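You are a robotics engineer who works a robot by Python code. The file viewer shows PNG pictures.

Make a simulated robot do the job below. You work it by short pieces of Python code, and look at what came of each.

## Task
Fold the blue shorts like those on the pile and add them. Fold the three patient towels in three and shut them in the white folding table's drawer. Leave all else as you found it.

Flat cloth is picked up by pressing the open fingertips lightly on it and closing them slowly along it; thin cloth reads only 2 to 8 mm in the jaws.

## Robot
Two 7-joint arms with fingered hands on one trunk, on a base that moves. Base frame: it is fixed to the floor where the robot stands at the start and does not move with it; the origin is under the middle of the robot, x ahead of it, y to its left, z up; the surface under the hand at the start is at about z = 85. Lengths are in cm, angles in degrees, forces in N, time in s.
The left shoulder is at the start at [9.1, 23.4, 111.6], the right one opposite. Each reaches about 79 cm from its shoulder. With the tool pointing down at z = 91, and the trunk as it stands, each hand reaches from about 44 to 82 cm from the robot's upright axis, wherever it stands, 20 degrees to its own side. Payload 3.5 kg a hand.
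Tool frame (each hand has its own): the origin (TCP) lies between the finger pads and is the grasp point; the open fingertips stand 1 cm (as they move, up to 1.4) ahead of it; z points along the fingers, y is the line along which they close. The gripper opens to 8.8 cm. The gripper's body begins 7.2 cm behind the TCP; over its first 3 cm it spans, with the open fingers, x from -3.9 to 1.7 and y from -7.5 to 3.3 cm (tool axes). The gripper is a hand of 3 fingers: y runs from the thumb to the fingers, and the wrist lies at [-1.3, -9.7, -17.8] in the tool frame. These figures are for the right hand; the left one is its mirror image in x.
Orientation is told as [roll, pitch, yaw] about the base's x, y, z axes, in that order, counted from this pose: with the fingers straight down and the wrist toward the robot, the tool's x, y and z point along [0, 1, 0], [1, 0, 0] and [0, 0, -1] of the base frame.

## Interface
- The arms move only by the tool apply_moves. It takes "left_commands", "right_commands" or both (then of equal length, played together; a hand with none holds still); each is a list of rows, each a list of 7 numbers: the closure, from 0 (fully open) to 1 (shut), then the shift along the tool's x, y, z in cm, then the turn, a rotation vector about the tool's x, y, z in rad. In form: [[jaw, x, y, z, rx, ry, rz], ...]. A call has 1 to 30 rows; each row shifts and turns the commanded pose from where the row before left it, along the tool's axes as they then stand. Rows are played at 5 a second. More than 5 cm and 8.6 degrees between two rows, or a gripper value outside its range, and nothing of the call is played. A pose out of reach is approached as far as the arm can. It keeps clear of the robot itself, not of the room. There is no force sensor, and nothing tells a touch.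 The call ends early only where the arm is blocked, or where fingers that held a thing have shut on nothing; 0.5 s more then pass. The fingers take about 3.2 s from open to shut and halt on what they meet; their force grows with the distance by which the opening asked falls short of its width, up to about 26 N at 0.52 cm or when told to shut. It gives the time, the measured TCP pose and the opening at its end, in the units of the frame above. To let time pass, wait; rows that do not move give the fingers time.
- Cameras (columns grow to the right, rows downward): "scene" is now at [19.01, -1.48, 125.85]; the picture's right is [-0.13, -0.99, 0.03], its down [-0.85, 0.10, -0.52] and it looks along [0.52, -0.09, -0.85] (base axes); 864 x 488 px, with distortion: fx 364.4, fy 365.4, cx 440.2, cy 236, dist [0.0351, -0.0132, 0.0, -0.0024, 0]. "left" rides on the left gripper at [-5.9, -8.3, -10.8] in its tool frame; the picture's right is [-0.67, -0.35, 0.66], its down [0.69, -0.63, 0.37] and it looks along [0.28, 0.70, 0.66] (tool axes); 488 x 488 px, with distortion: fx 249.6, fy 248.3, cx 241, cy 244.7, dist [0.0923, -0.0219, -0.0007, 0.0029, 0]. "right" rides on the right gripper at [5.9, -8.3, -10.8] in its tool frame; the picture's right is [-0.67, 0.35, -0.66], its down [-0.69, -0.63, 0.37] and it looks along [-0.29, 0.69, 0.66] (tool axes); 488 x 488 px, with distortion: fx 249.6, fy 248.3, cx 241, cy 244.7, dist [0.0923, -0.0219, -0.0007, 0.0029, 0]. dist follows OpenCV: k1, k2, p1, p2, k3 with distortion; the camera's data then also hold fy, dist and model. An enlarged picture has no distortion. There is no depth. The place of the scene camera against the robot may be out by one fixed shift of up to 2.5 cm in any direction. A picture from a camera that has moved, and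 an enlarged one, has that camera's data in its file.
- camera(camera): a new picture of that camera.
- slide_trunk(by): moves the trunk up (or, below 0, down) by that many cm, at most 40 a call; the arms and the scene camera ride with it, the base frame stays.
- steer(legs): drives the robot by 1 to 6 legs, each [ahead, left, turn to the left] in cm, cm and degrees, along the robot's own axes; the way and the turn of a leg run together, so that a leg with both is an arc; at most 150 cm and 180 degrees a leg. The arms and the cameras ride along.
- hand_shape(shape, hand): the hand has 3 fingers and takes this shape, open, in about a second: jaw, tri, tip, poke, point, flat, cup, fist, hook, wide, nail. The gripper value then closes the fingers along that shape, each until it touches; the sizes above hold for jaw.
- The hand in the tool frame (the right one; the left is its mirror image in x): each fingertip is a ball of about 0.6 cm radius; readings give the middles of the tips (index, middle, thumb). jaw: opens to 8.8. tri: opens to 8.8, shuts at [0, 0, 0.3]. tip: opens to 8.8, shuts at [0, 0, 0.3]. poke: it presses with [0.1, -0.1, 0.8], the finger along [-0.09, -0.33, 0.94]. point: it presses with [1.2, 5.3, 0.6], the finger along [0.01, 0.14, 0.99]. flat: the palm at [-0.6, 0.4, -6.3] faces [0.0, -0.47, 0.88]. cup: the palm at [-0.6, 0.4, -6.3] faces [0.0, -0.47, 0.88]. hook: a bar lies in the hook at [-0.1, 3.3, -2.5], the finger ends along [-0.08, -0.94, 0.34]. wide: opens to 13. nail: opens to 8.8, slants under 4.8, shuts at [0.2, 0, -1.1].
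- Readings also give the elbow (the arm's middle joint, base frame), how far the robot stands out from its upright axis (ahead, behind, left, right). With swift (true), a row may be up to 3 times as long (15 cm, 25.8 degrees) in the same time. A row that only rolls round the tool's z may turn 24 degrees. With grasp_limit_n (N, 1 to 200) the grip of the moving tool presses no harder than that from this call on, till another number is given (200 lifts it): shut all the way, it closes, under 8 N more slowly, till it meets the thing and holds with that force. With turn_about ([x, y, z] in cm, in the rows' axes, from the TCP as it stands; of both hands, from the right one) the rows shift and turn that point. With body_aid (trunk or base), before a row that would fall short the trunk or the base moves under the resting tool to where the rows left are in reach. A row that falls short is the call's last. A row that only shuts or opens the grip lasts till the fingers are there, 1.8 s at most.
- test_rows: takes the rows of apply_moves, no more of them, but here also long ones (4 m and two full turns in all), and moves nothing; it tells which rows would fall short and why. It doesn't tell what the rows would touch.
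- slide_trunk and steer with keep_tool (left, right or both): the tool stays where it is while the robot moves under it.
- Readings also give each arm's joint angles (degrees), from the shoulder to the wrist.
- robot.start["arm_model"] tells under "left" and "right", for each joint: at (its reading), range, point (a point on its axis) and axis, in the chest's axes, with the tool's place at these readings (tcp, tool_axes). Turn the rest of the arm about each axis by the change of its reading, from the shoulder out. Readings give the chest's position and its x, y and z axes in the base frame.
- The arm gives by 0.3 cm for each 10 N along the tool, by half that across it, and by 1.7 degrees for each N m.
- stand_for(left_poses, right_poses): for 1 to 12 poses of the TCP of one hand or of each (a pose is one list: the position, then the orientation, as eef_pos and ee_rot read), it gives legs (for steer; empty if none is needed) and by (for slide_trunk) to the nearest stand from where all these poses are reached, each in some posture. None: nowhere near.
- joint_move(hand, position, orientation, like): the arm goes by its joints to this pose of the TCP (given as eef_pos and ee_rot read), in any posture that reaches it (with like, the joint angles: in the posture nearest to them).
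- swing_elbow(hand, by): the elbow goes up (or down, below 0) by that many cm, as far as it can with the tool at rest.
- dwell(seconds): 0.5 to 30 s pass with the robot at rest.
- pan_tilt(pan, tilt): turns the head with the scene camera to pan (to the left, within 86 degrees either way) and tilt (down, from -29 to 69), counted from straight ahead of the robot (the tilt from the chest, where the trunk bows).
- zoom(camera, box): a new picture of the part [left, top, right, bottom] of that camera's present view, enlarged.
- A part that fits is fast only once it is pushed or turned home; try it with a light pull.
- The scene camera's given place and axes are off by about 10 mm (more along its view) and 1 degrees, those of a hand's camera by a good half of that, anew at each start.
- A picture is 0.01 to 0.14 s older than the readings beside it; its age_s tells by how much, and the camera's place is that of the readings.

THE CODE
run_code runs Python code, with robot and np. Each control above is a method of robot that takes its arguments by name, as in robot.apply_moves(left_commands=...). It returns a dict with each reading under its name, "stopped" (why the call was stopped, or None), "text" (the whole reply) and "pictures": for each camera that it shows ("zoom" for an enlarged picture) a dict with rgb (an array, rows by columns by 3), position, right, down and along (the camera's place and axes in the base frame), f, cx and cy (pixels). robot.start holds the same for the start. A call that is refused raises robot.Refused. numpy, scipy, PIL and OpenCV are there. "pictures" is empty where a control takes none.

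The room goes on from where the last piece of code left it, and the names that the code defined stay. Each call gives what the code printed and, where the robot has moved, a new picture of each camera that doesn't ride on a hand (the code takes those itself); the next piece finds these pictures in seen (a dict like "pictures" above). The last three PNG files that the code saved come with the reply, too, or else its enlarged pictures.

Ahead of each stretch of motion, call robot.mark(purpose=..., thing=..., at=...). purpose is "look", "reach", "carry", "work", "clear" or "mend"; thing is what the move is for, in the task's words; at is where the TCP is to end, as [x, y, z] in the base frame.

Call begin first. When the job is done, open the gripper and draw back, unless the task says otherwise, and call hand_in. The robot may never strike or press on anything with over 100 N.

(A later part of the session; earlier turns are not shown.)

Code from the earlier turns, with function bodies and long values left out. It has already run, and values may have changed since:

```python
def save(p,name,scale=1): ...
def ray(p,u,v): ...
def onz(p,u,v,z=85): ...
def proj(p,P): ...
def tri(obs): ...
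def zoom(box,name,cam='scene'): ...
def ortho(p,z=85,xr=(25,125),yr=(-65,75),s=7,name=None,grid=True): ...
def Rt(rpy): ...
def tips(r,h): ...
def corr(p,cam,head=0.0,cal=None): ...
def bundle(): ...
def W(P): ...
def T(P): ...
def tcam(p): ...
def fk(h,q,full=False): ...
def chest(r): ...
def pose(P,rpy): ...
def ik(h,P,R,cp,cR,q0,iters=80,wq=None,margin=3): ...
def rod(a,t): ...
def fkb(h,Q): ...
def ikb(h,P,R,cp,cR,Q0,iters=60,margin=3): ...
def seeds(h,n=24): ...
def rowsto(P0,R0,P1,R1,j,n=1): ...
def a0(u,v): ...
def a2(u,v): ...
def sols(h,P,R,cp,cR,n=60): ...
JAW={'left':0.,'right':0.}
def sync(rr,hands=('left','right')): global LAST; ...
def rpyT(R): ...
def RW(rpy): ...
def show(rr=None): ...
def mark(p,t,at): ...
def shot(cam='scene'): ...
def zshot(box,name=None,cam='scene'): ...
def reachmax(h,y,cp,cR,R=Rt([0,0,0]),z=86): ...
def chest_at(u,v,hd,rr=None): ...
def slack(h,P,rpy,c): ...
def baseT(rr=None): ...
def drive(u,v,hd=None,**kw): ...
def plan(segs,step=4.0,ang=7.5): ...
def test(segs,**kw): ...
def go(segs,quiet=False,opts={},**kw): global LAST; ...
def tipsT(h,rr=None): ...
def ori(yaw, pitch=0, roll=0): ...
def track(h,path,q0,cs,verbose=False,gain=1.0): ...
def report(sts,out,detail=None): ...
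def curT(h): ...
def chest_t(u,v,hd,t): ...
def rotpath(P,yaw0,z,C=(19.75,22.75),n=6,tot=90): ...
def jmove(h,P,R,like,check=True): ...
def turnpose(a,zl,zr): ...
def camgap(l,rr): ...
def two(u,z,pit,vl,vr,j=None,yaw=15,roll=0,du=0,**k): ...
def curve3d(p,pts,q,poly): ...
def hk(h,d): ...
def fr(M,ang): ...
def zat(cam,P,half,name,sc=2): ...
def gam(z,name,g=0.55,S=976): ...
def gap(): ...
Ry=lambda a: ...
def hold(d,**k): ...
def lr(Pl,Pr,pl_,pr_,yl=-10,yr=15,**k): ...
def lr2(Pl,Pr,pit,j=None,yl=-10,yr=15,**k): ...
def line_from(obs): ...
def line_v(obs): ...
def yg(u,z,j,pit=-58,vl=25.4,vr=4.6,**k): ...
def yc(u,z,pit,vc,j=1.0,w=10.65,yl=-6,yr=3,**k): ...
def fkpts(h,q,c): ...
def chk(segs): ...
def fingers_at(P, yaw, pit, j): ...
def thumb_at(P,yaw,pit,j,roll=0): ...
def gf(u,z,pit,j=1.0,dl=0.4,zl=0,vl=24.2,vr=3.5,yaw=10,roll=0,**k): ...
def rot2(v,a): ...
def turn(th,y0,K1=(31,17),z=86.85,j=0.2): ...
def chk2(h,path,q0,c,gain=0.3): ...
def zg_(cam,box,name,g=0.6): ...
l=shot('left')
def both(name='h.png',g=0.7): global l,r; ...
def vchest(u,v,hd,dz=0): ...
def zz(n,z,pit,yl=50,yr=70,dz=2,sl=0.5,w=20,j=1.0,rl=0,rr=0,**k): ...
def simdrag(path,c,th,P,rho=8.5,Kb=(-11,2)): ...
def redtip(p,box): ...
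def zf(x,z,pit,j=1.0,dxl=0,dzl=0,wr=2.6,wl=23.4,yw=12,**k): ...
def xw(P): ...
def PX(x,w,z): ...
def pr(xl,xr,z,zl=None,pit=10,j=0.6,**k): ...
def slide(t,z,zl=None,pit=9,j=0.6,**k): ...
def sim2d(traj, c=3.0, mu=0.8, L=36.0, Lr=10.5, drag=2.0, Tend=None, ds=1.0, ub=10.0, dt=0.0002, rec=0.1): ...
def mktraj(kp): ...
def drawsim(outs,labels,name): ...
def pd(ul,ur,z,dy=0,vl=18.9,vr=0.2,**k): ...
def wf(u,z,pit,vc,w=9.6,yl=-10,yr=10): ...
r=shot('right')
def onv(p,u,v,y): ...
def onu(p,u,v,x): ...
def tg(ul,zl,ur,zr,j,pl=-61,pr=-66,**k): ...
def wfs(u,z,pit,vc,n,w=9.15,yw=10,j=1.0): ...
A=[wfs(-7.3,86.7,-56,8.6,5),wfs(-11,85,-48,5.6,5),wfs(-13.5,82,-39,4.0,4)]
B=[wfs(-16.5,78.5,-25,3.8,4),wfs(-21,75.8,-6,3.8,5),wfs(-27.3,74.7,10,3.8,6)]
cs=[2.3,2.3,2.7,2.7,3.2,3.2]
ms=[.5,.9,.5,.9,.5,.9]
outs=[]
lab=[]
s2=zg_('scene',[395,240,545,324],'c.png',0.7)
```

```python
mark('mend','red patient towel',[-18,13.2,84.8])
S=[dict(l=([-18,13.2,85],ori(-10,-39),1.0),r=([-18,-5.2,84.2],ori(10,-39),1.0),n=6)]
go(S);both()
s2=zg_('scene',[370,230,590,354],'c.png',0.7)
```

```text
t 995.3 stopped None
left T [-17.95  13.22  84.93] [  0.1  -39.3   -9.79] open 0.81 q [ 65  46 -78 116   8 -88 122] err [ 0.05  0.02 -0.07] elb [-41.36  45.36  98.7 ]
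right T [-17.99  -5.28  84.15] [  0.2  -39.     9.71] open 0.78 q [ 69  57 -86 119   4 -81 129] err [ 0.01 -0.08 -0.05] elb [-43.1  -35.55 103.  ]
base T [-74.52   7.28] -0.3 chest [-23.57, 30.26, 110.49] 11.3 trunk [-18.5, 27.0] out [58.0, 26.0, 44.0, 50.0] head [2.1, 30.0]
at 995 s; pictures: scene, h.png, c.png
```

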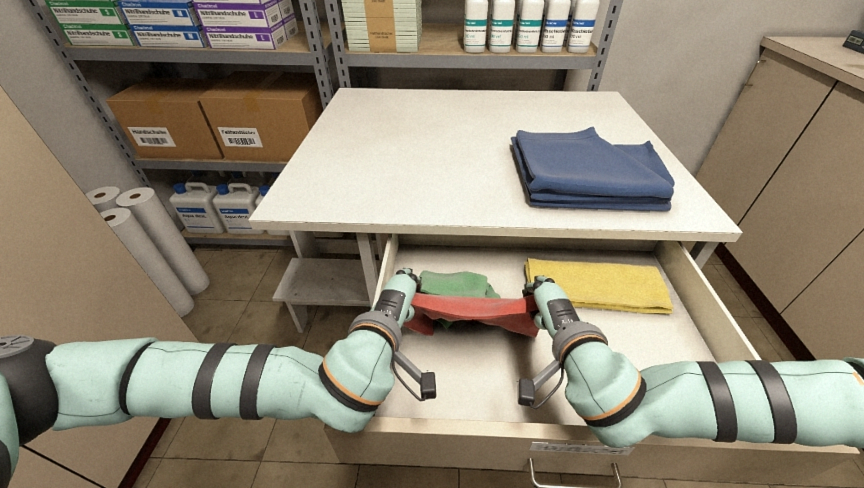

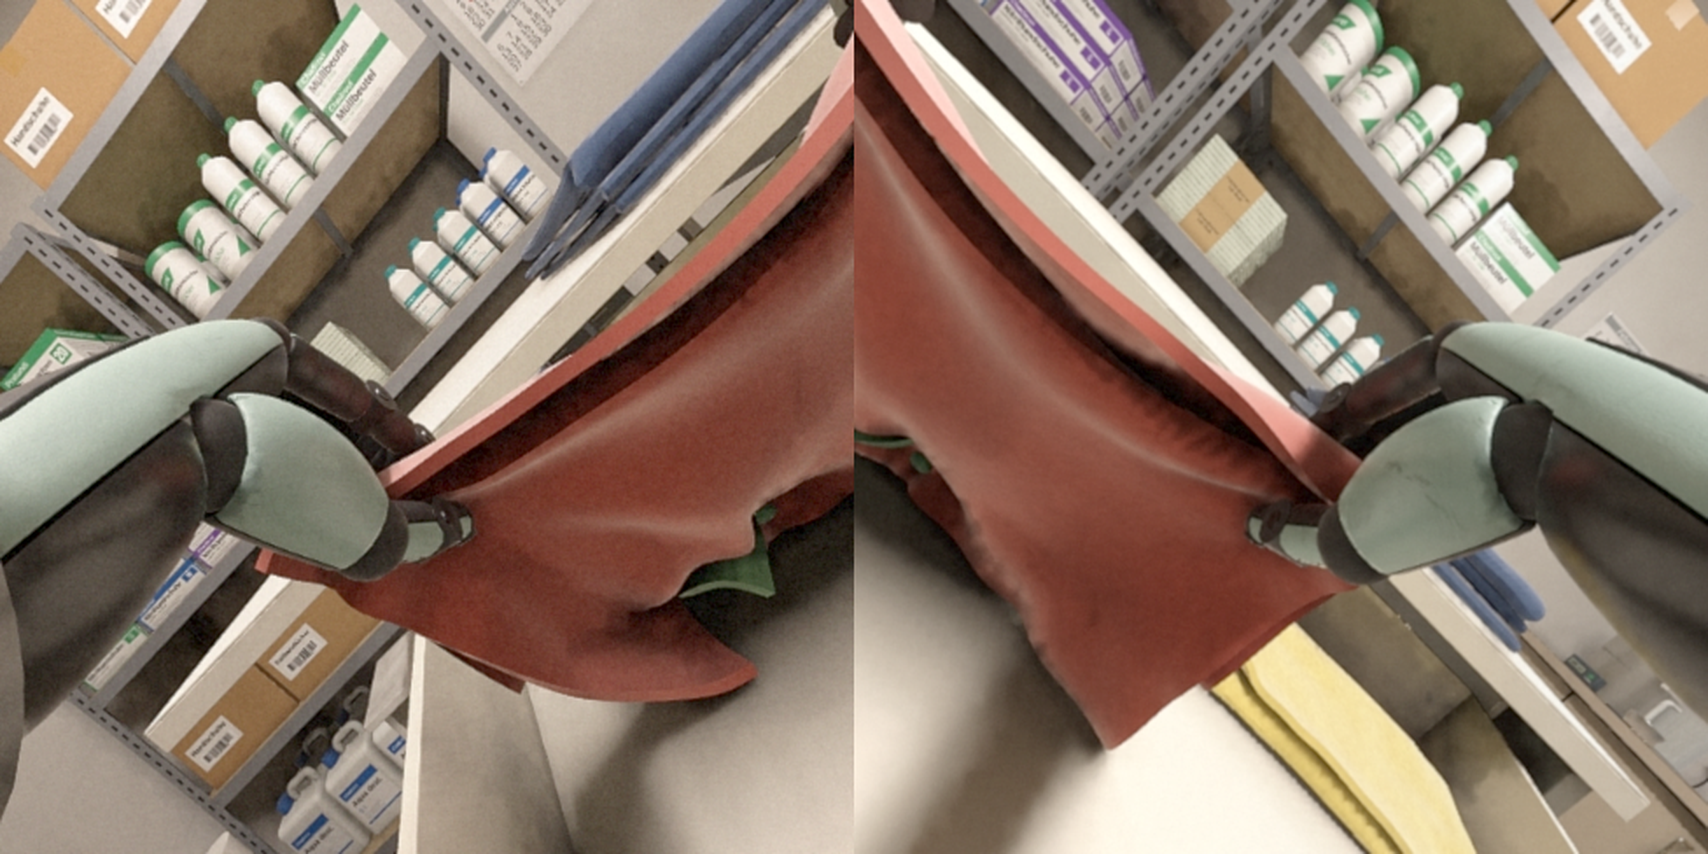

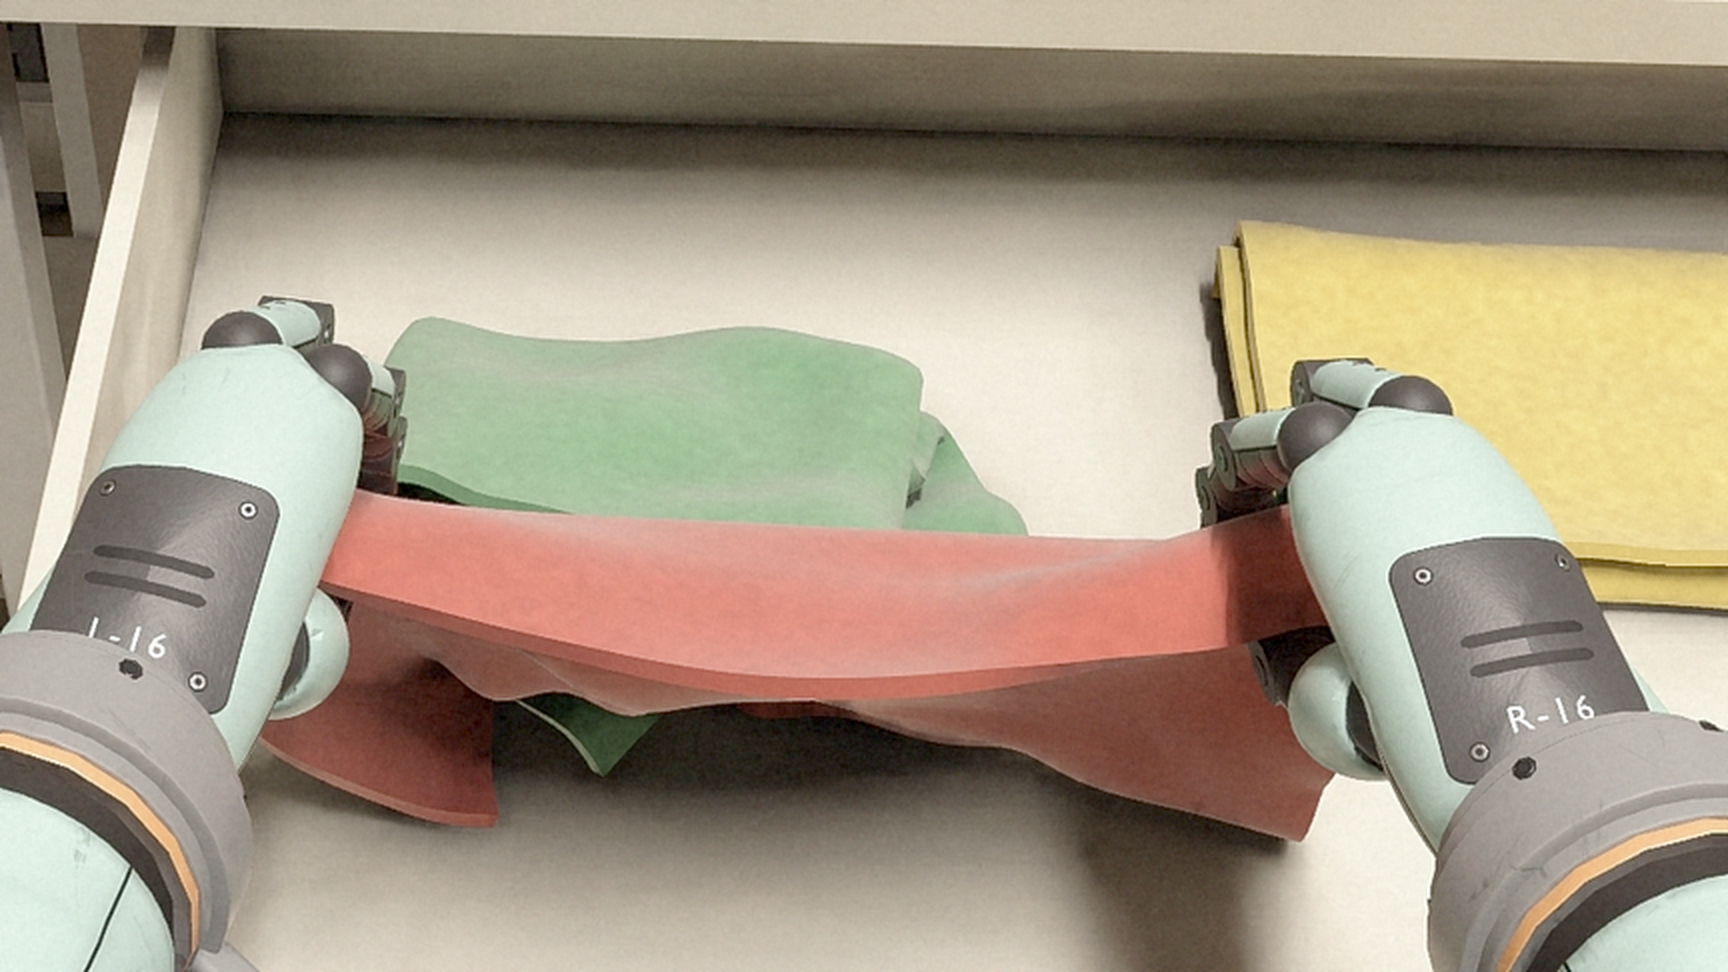

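```python
print('L corner',tri([(l,755/1.75,677/1.75),(s2,497/2,822/2)]))
print('R corner',tri([(r,(1110-854)/1.75,748/1.75),(s2,1303/2,840/2)]))
print('green tip',tri([(l,775/1.75,594/1.75),(s2,603/2,772/2)]))
print(onz(l,755/1.75,677/1.75,71.7),onz(r,(1110-854)/1.75,748/1.75,71.7),onz(s2,497/2,822/2,71.7),onz(s2,1303/2,840/2,71.7))
print('back wall',onz(s2,400/2,118/2,71.5),onz(s2,222/2,113/2,71.5))
```

```text
L corner (array([-16.86,  10.49,  72.7 ]), [np.float64(0.004733687831283933), np.float64(0.004733687831283169)])
R corner (array([-17.12,  -7.79,  73.42]), [np.float64(0.02796328327680495), np.float64(0.027963283276803544)])
green tip (array([-16.42,   8.01,  74.1 ]), [np.float64(0.08415099068008111), np.float64(0.08415099068008541)])
[-15.89  10.51  71.7 ] [-15.25  -8.59  71.7 ] [-16.21  10.54  71.7 ] [-15.98  -8.23  71.7 ]
back wall [ 8.08 14.75 71.5 ] [ 8.1  20.08 71.5 ]
at 995 s; pictures: none, as the robot has not moved
```

```python
def wf2(u,zl,zr,pit,vc,n,w=9.2,yw=10,j=1.0): return dict(l=([u,vc+w,zl],ori(-yw,pit),j),r=([u,vc-w,zr],ori(yw,pit),j),n=n)
S=[wf2(-19,83.3,82.3,-34,3.6,3),wf2(-24.3,81.3,80.8,-16,0.6,6)]
ok=test(S+[wf2(-26.2,78,77.8,-2,0.2,4),wf2(-27.3,74.7,74.7,10,0.2,4)])
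if ok:
    mark('carry','red and green patient towels',[-27.3,9.4,74.7]);go(S);both()
    s2=zg_('scene',[370,240,620,381],'c.png',0.7)
```

```text
17 rows: every row is in reach
t 998.3 stopped None
left T [-24.29   9.86  81.18] [  0.1  -15.9  -10.19] open 0.78 q [ 67  39 -74 118  40 -99 116] err [ 0.01  0.06 -0.12] elb [-39.99  42.22  98.  ]
right T [-24.36  -8.66  80.82] [  0.4  -15.8    9.91] open 0.78 q [ 74  66 -90 128  29 -75 119] err [-0.06 -0.06  0.02] elb [-44.44 -38.04 107.1 ]
base T [-74.52   7.28] -0.3 chest [-23.61, 30.24, 110.51] 11.3 trunk [-18.5, 27.0] out [53.0, 26.0, 41.0, 52.0] head [2.1, 30.0]
at 998 s; pictures: scene, h.png, c.png
```

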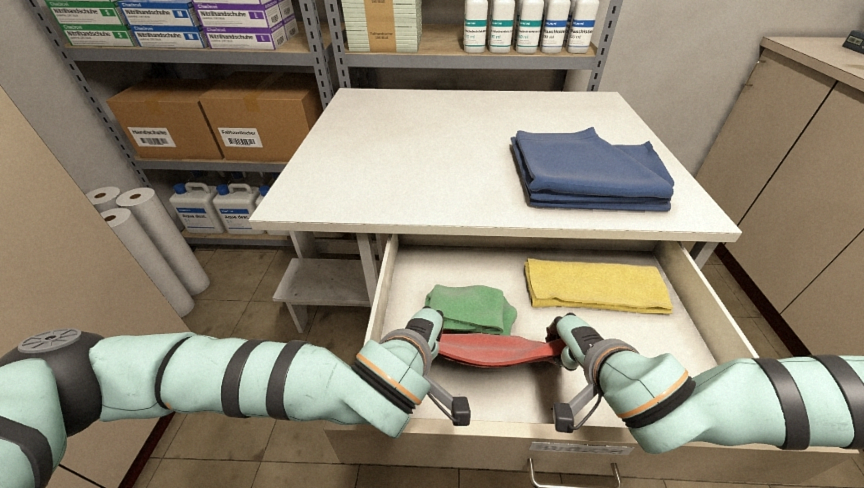

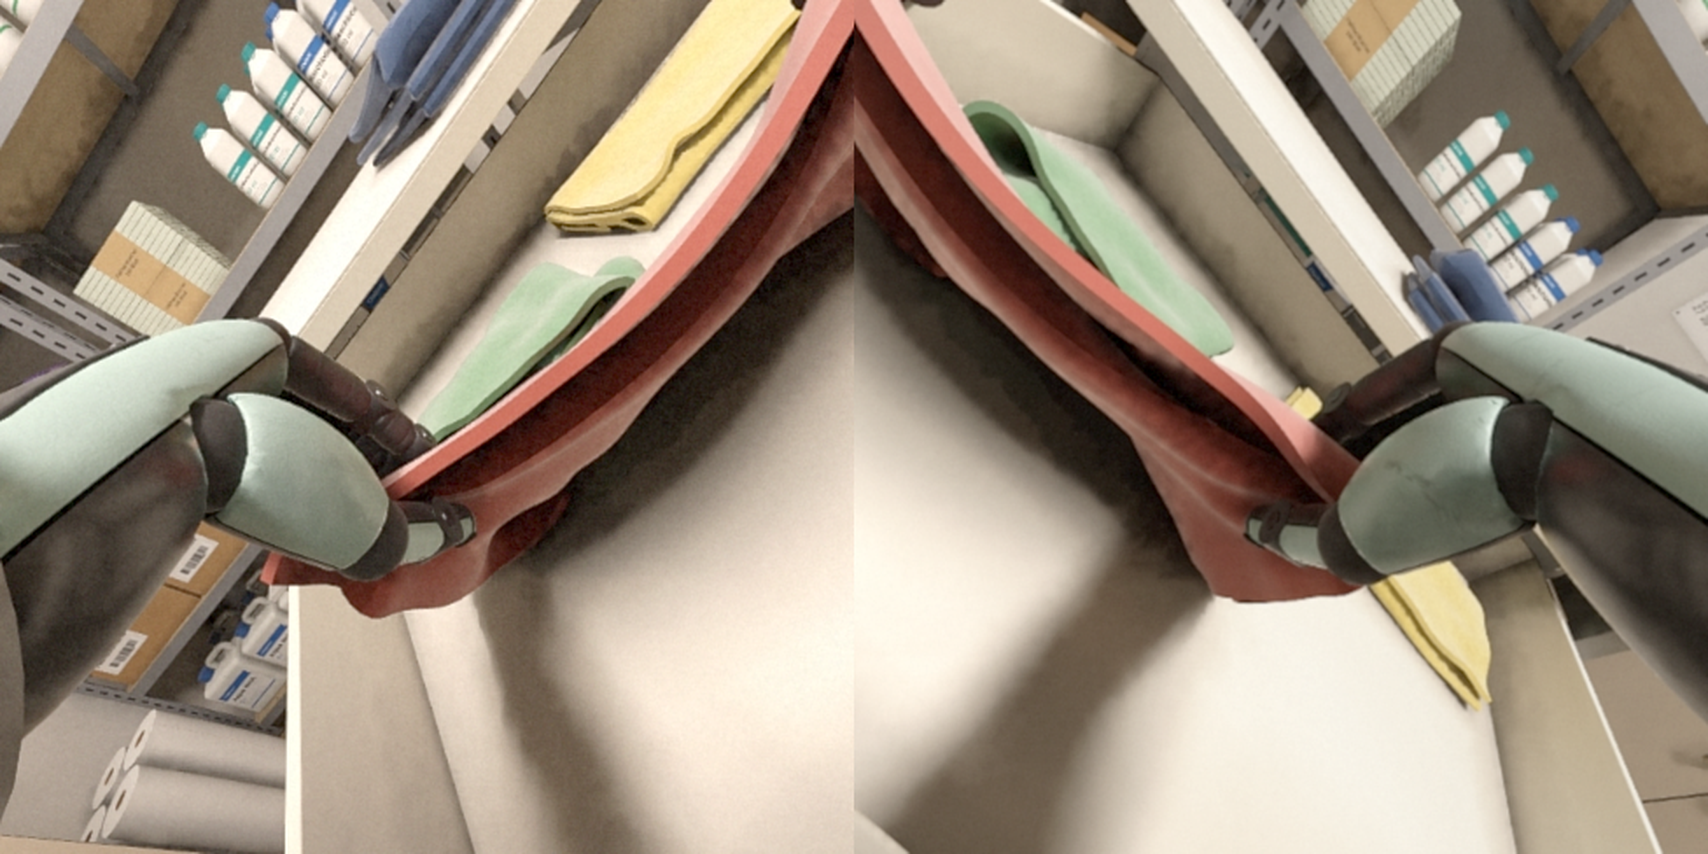

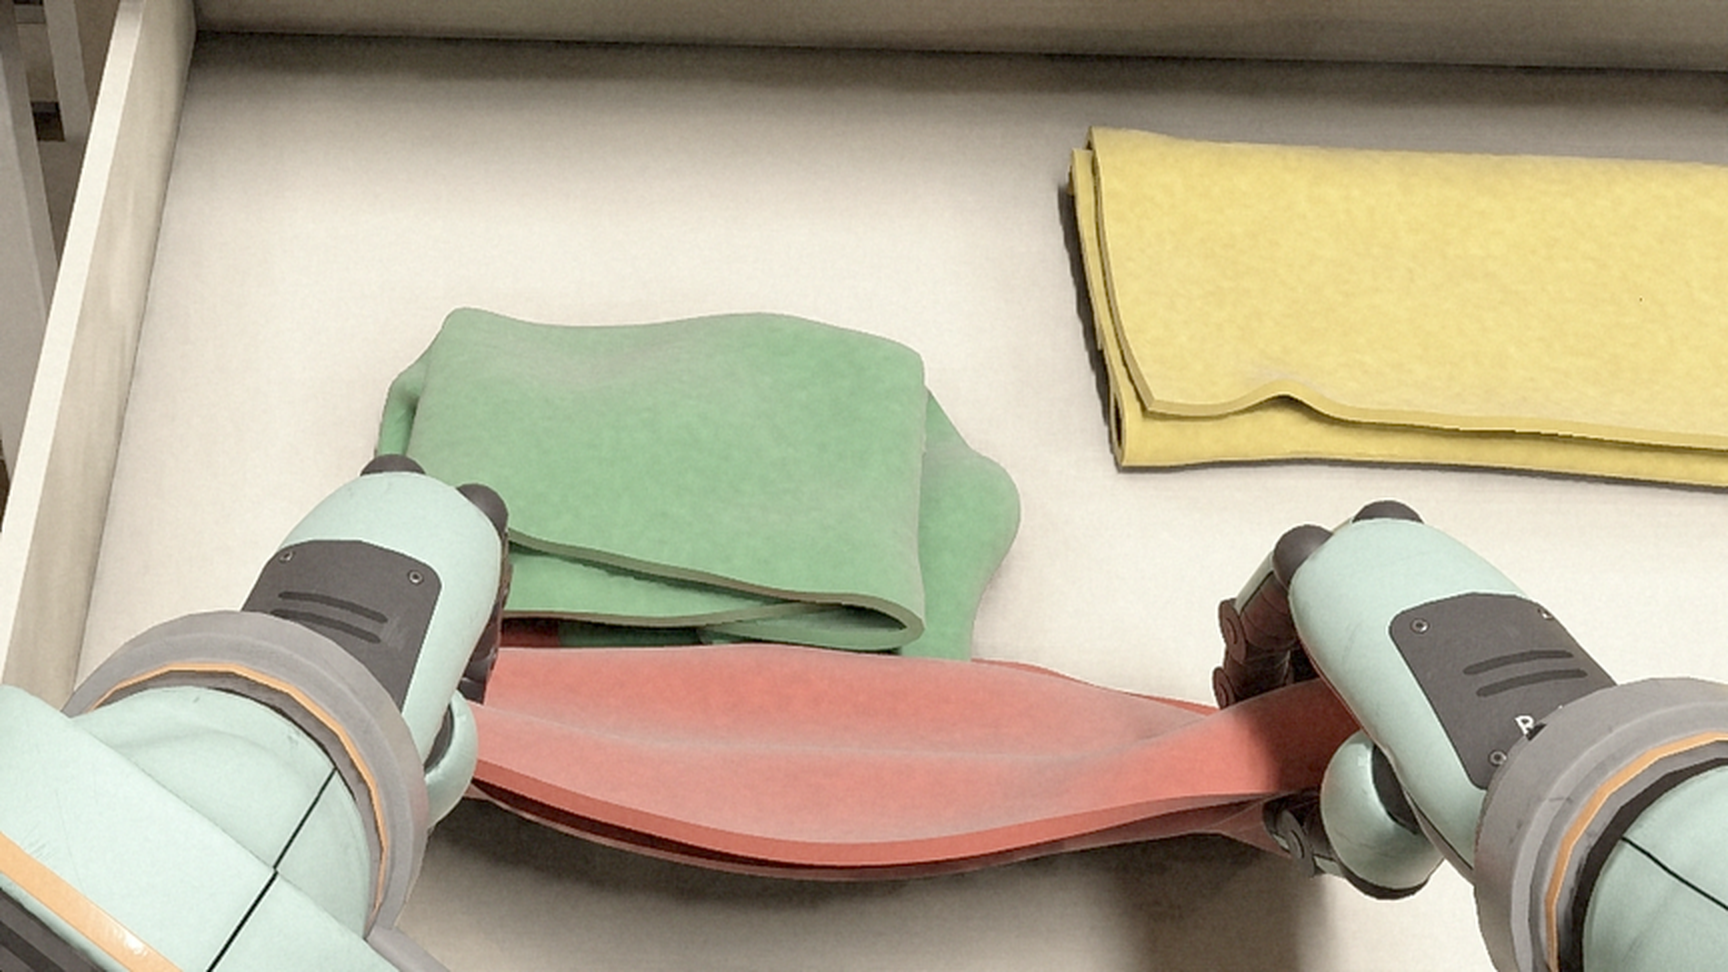

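```python
a=zg_('left',[170,220,370,420],'a.png',0.45);b=zg_('right',[110,200,310,400],'b.png',0.45)
print(onz(l,570/1.75,495/1.75,71.8),onz(l,480/1.75,585/1.75,71.8),onz(r,(1215-854)/1.75,597/1.75,71.8),onz(r,(1135-854)/1.75,440/1.75,71.8))
```

```text
[-19.22   7.39  71.8 ] [-18.77  14.25  71.8 ] [-20.52 -12.22  71.8 ] [-17.19  -3.5   71.8 ]
at 998 s; pictures: a.png, b.png
```

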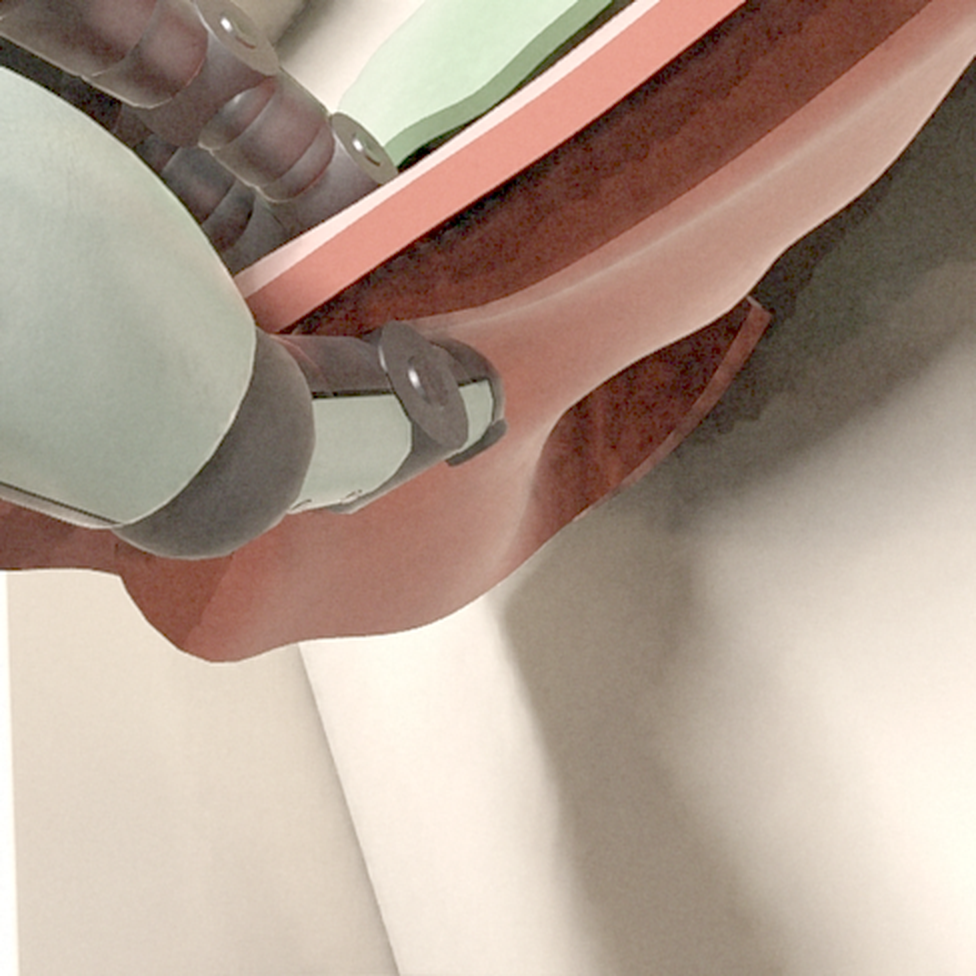

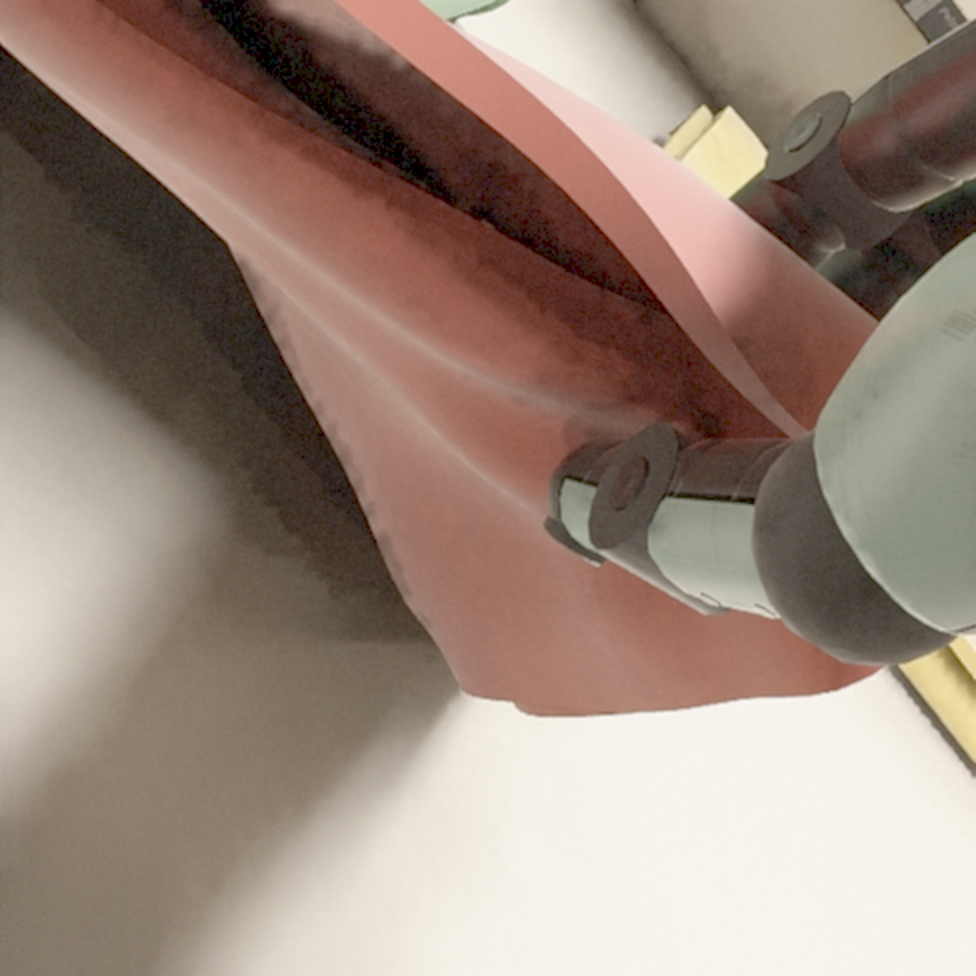

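```python
S=[wf2(-23,84.5,84.5,-26,1.6,4),wf2(-21.3,86.6,86.8,-36,4.2,4)]
if test(S):
    mark('mend','red patient towel',[-21.3,13.4,86.6]);go(S);both()
    s2=zg_('scene',[370,240,620,381],'c.png',0.7)
```

```text
8 rows: every row is in reach
t 1000.5 stopped None
left T [-21.33  13.43  86.47] [ -0.   -35.7  -10.29] open 0.78 q [ 65  48 -76 124  17 -95 121] err [-0.03  0.03 -0.13] elb [-41.65  46.32  99.4 ]
right T [-21.34  -5.05  86.82] [  0.4  -35.8    9.81] open 0.78 q [ 71  60 -85 129  13 -87 128] err [-0.04 -0.05  0.02] elb [-43.44 -36.49 104.7 ]
base T [-74.52   7.28] -0.3 chest [-23.61, 30.28, 110.55] 11.2 trunk [-18.5, 27.0] out [55.0, 26.0, 46.0, 51.0] head [2.1, 30.0]
at 1001 s; pictures: scene, h.png, c.png
```

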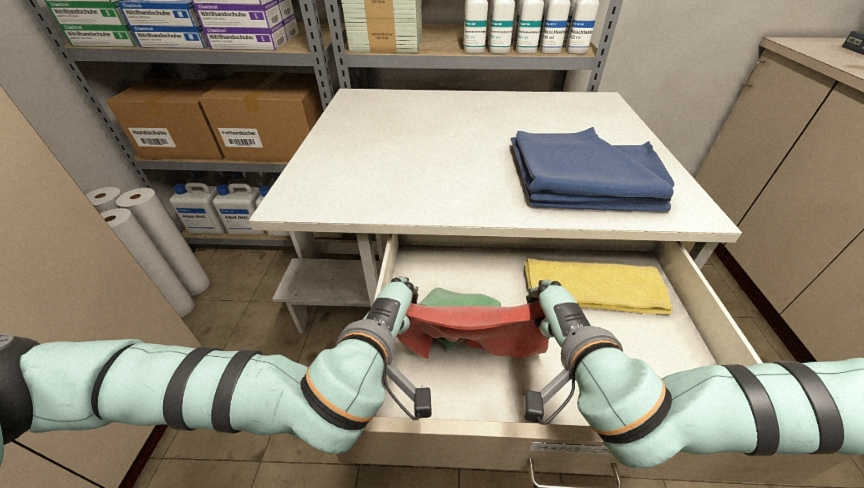

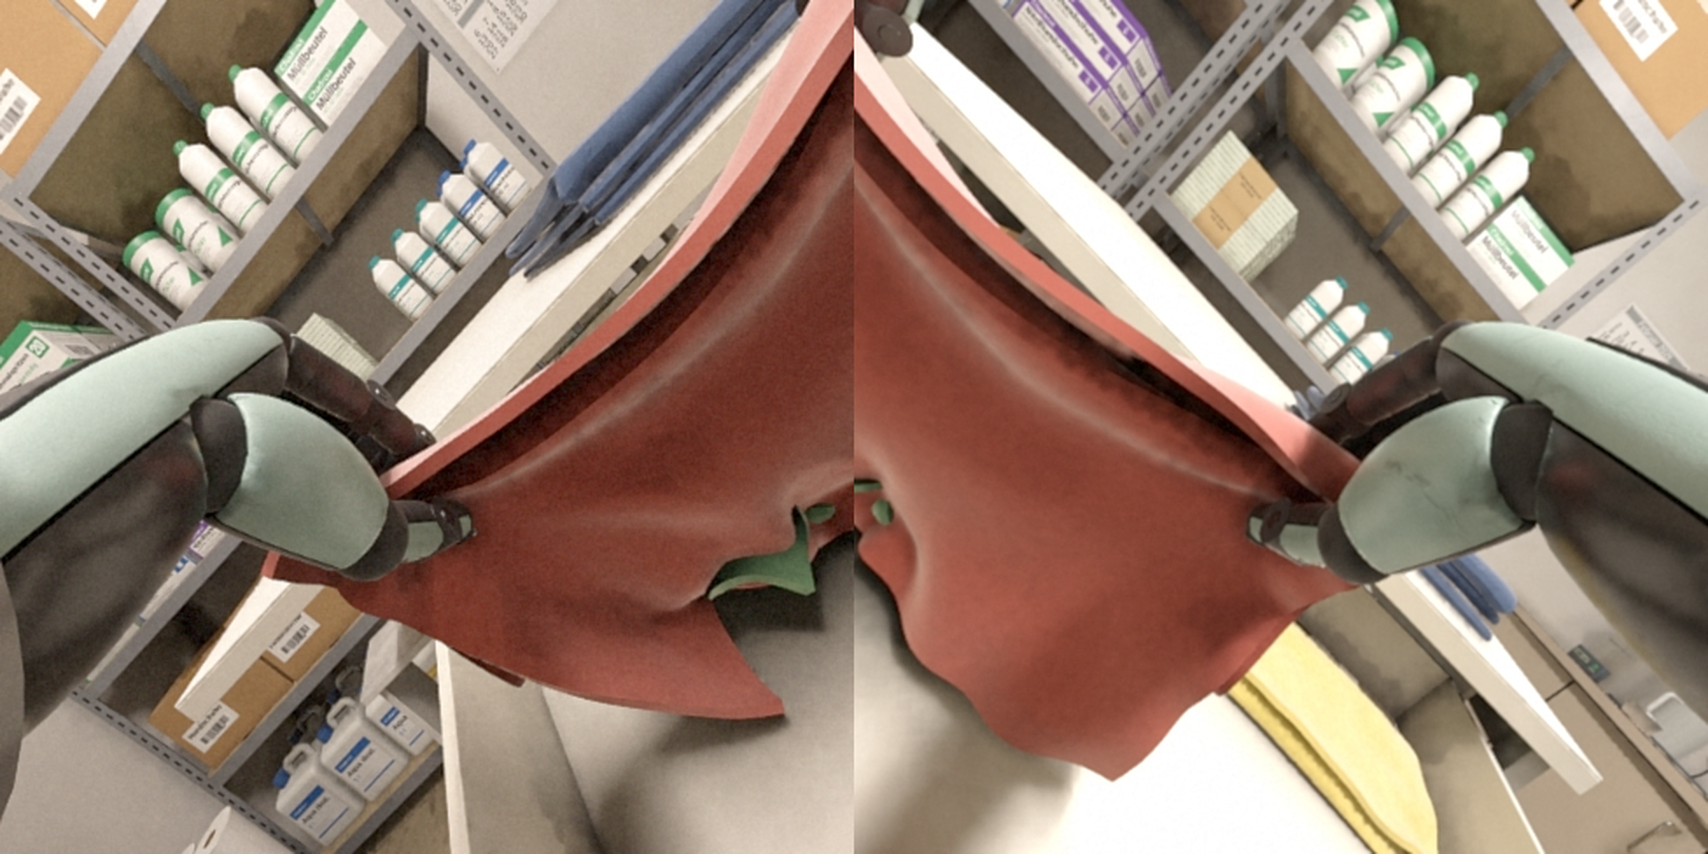

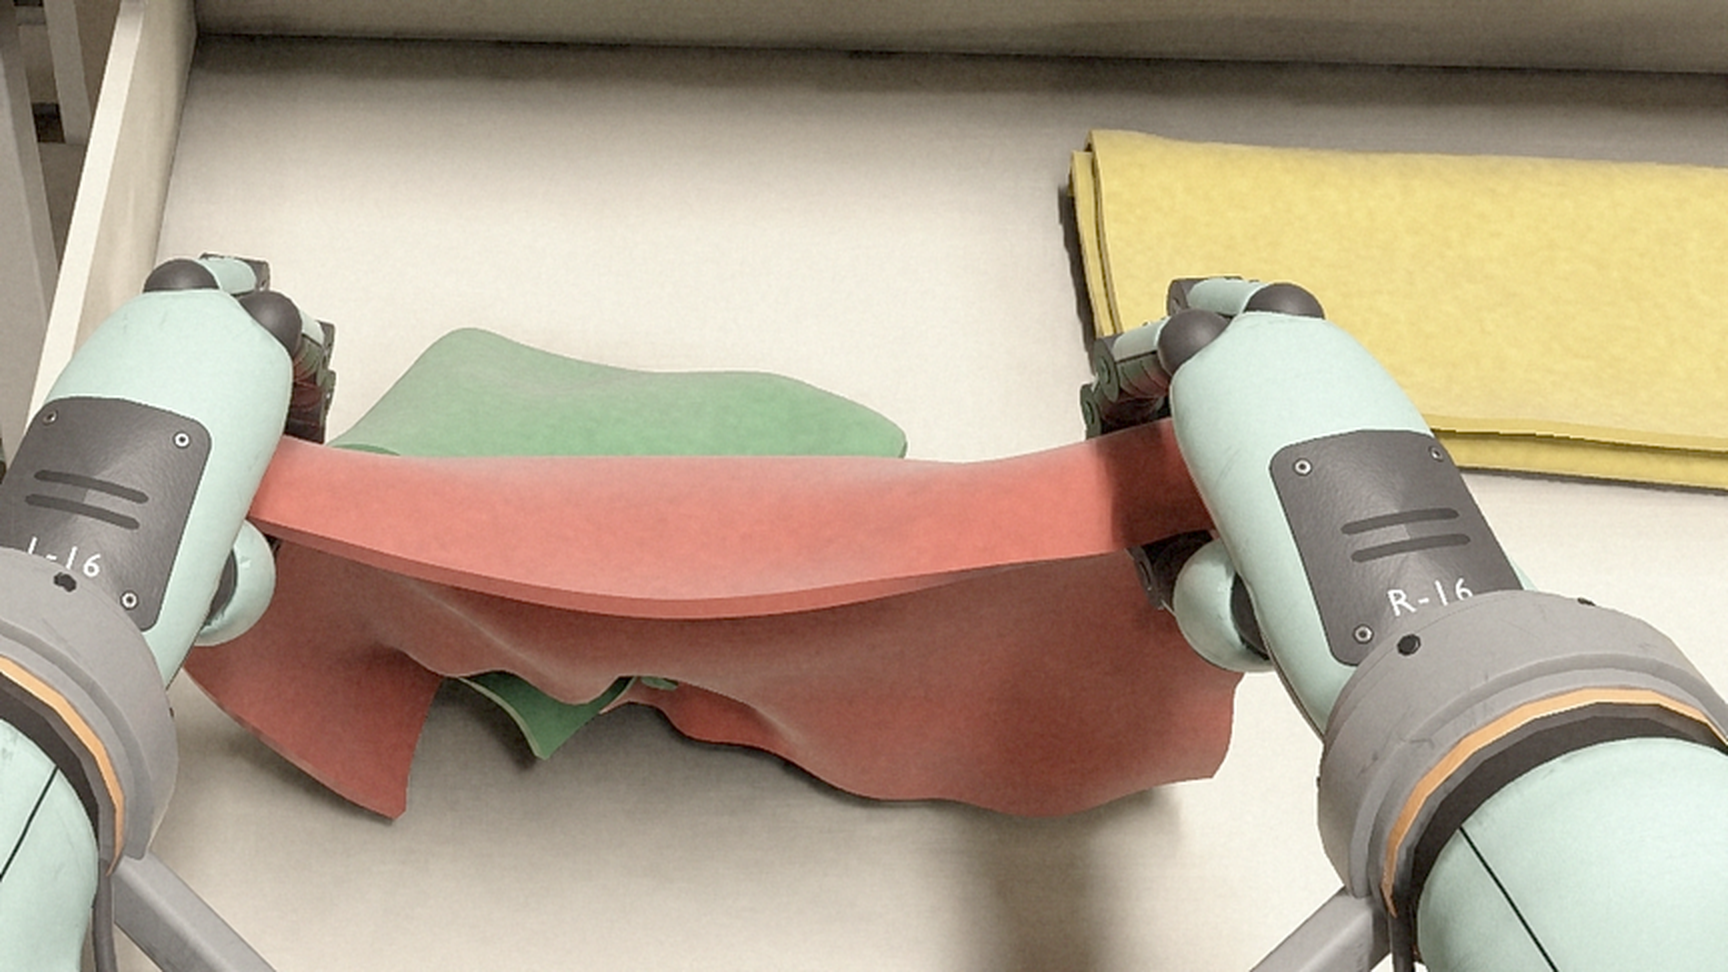

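```python
print('L corner',tri([(l,783/1.75,713/1.75),(s2,398/2,818/2)]))
print('hem root',tri([(l,710/1.75,602/1.75),(s2,440/2,680/2)]))
print('apex',tri([(l,655/1.75,612/1.75),(s2,388/2,648/2)]))
print('green tip',tri([(l,812/1.75,592/1.75),(s2,542/2,757/2)]))
print('R corner',tri([(r,(1115-854)/1.75,781/1.75),(s2,1213/2,777/2)]))
es=np.array([(186,668),(240,727),(300,770),(350,800),(398,818)])
for q in [(720,718),(650,712),(580,697),(520,675)]:
    best=min(((tri([(l,q[0]/1.75,q[1]/1.75),(s2,x/2,np.interp(x,*es.T)/2)]),x) for x in range(186,398,3)),key=lambda t:t[0][1][0])
    print(q,best[0][0].round(1),best[0][1][0].round(2))
a=zg_('left',[300,240,488,428],'a.png',0.55)
```

```text
L corner (array([-22.53,  11.07,  74.47]), [np.float64(0.05217873130925682), np.float64(0.052178731309253865)])
hem root (array([-19.91,  10.06,  76.3 ]), [np.float64(0.1694188137882844), np.float64(0.16941881378828802)])
apex (array([-19.43,  11.52,  76.93]), [np.float64(0.01361531781016626), np.float64(0.013615317810163174)])
green tip (array([-21.72,   7.66,  76.02]), [np.float64(0.04453456869679119), np.float64(0.044534568696795555)])
R corner (array([-21.54,  -8.33,  75.81]), [np.float64(0.10752473488400671), np.float64(0.10752473488401194)])
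(720, 718) [-23.   12.4  76.2] 0.0
(650, 712) [-23.2  13.6  78. ] 0.01
(580, 697) [-23.9  14.4  80.5] 0.01
(520, 675) [-24.6  14.7  82.6] 0.0
at 1001 s; pictures: a.png
```

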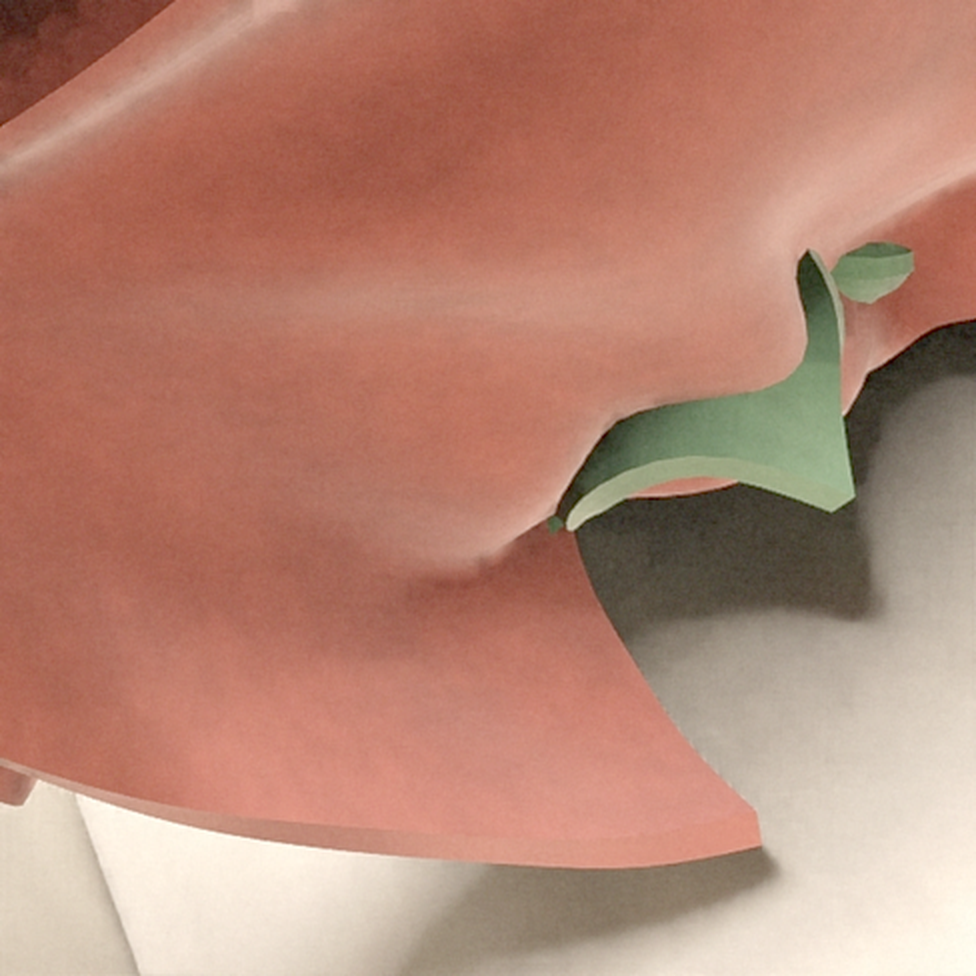

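```python
S=[wf2(-20.5,84.2,83.4,-34,4.2,3),wf2(-24.8,81.5,81.0,-16,0.8,6)]
if test(S):
    mark('carry','red and green patient towels',[-27.3,9.4,74.7]);go(S);both()
    s2=zg_('scene',[370,240,620,381],'c.png',0.7)
```

```text
9 rows: every row is in reach
t 1003.6 stopped None
left T [-24.85  10.08  81.43] [  0.1  -15.9   -9.89] open 0.78 q [  67   40  -74  120   40 -101  118] err [-0.05  0.08 -0.07] elb [-40.14  42.39  98.  ]
right T [-24.77  -8.39  81.01] [  0.3  -15.7    9.91] open 0.78 q [ 73  66 -89 129  30 -76 119] err [0.03 0.01 0.01] elb [-44.44 -38.04 106.8 ]
base T [-74.52   7.28] -0.3 chest [-23.6, 30.24, 110.49] 11.3 trunk [-18.5, 27.0] out [53.0, 26.0, 41.0, 52.0] head [2.1, 30.0]
at 1004 s; pictures: scene, h.png, c.png
```

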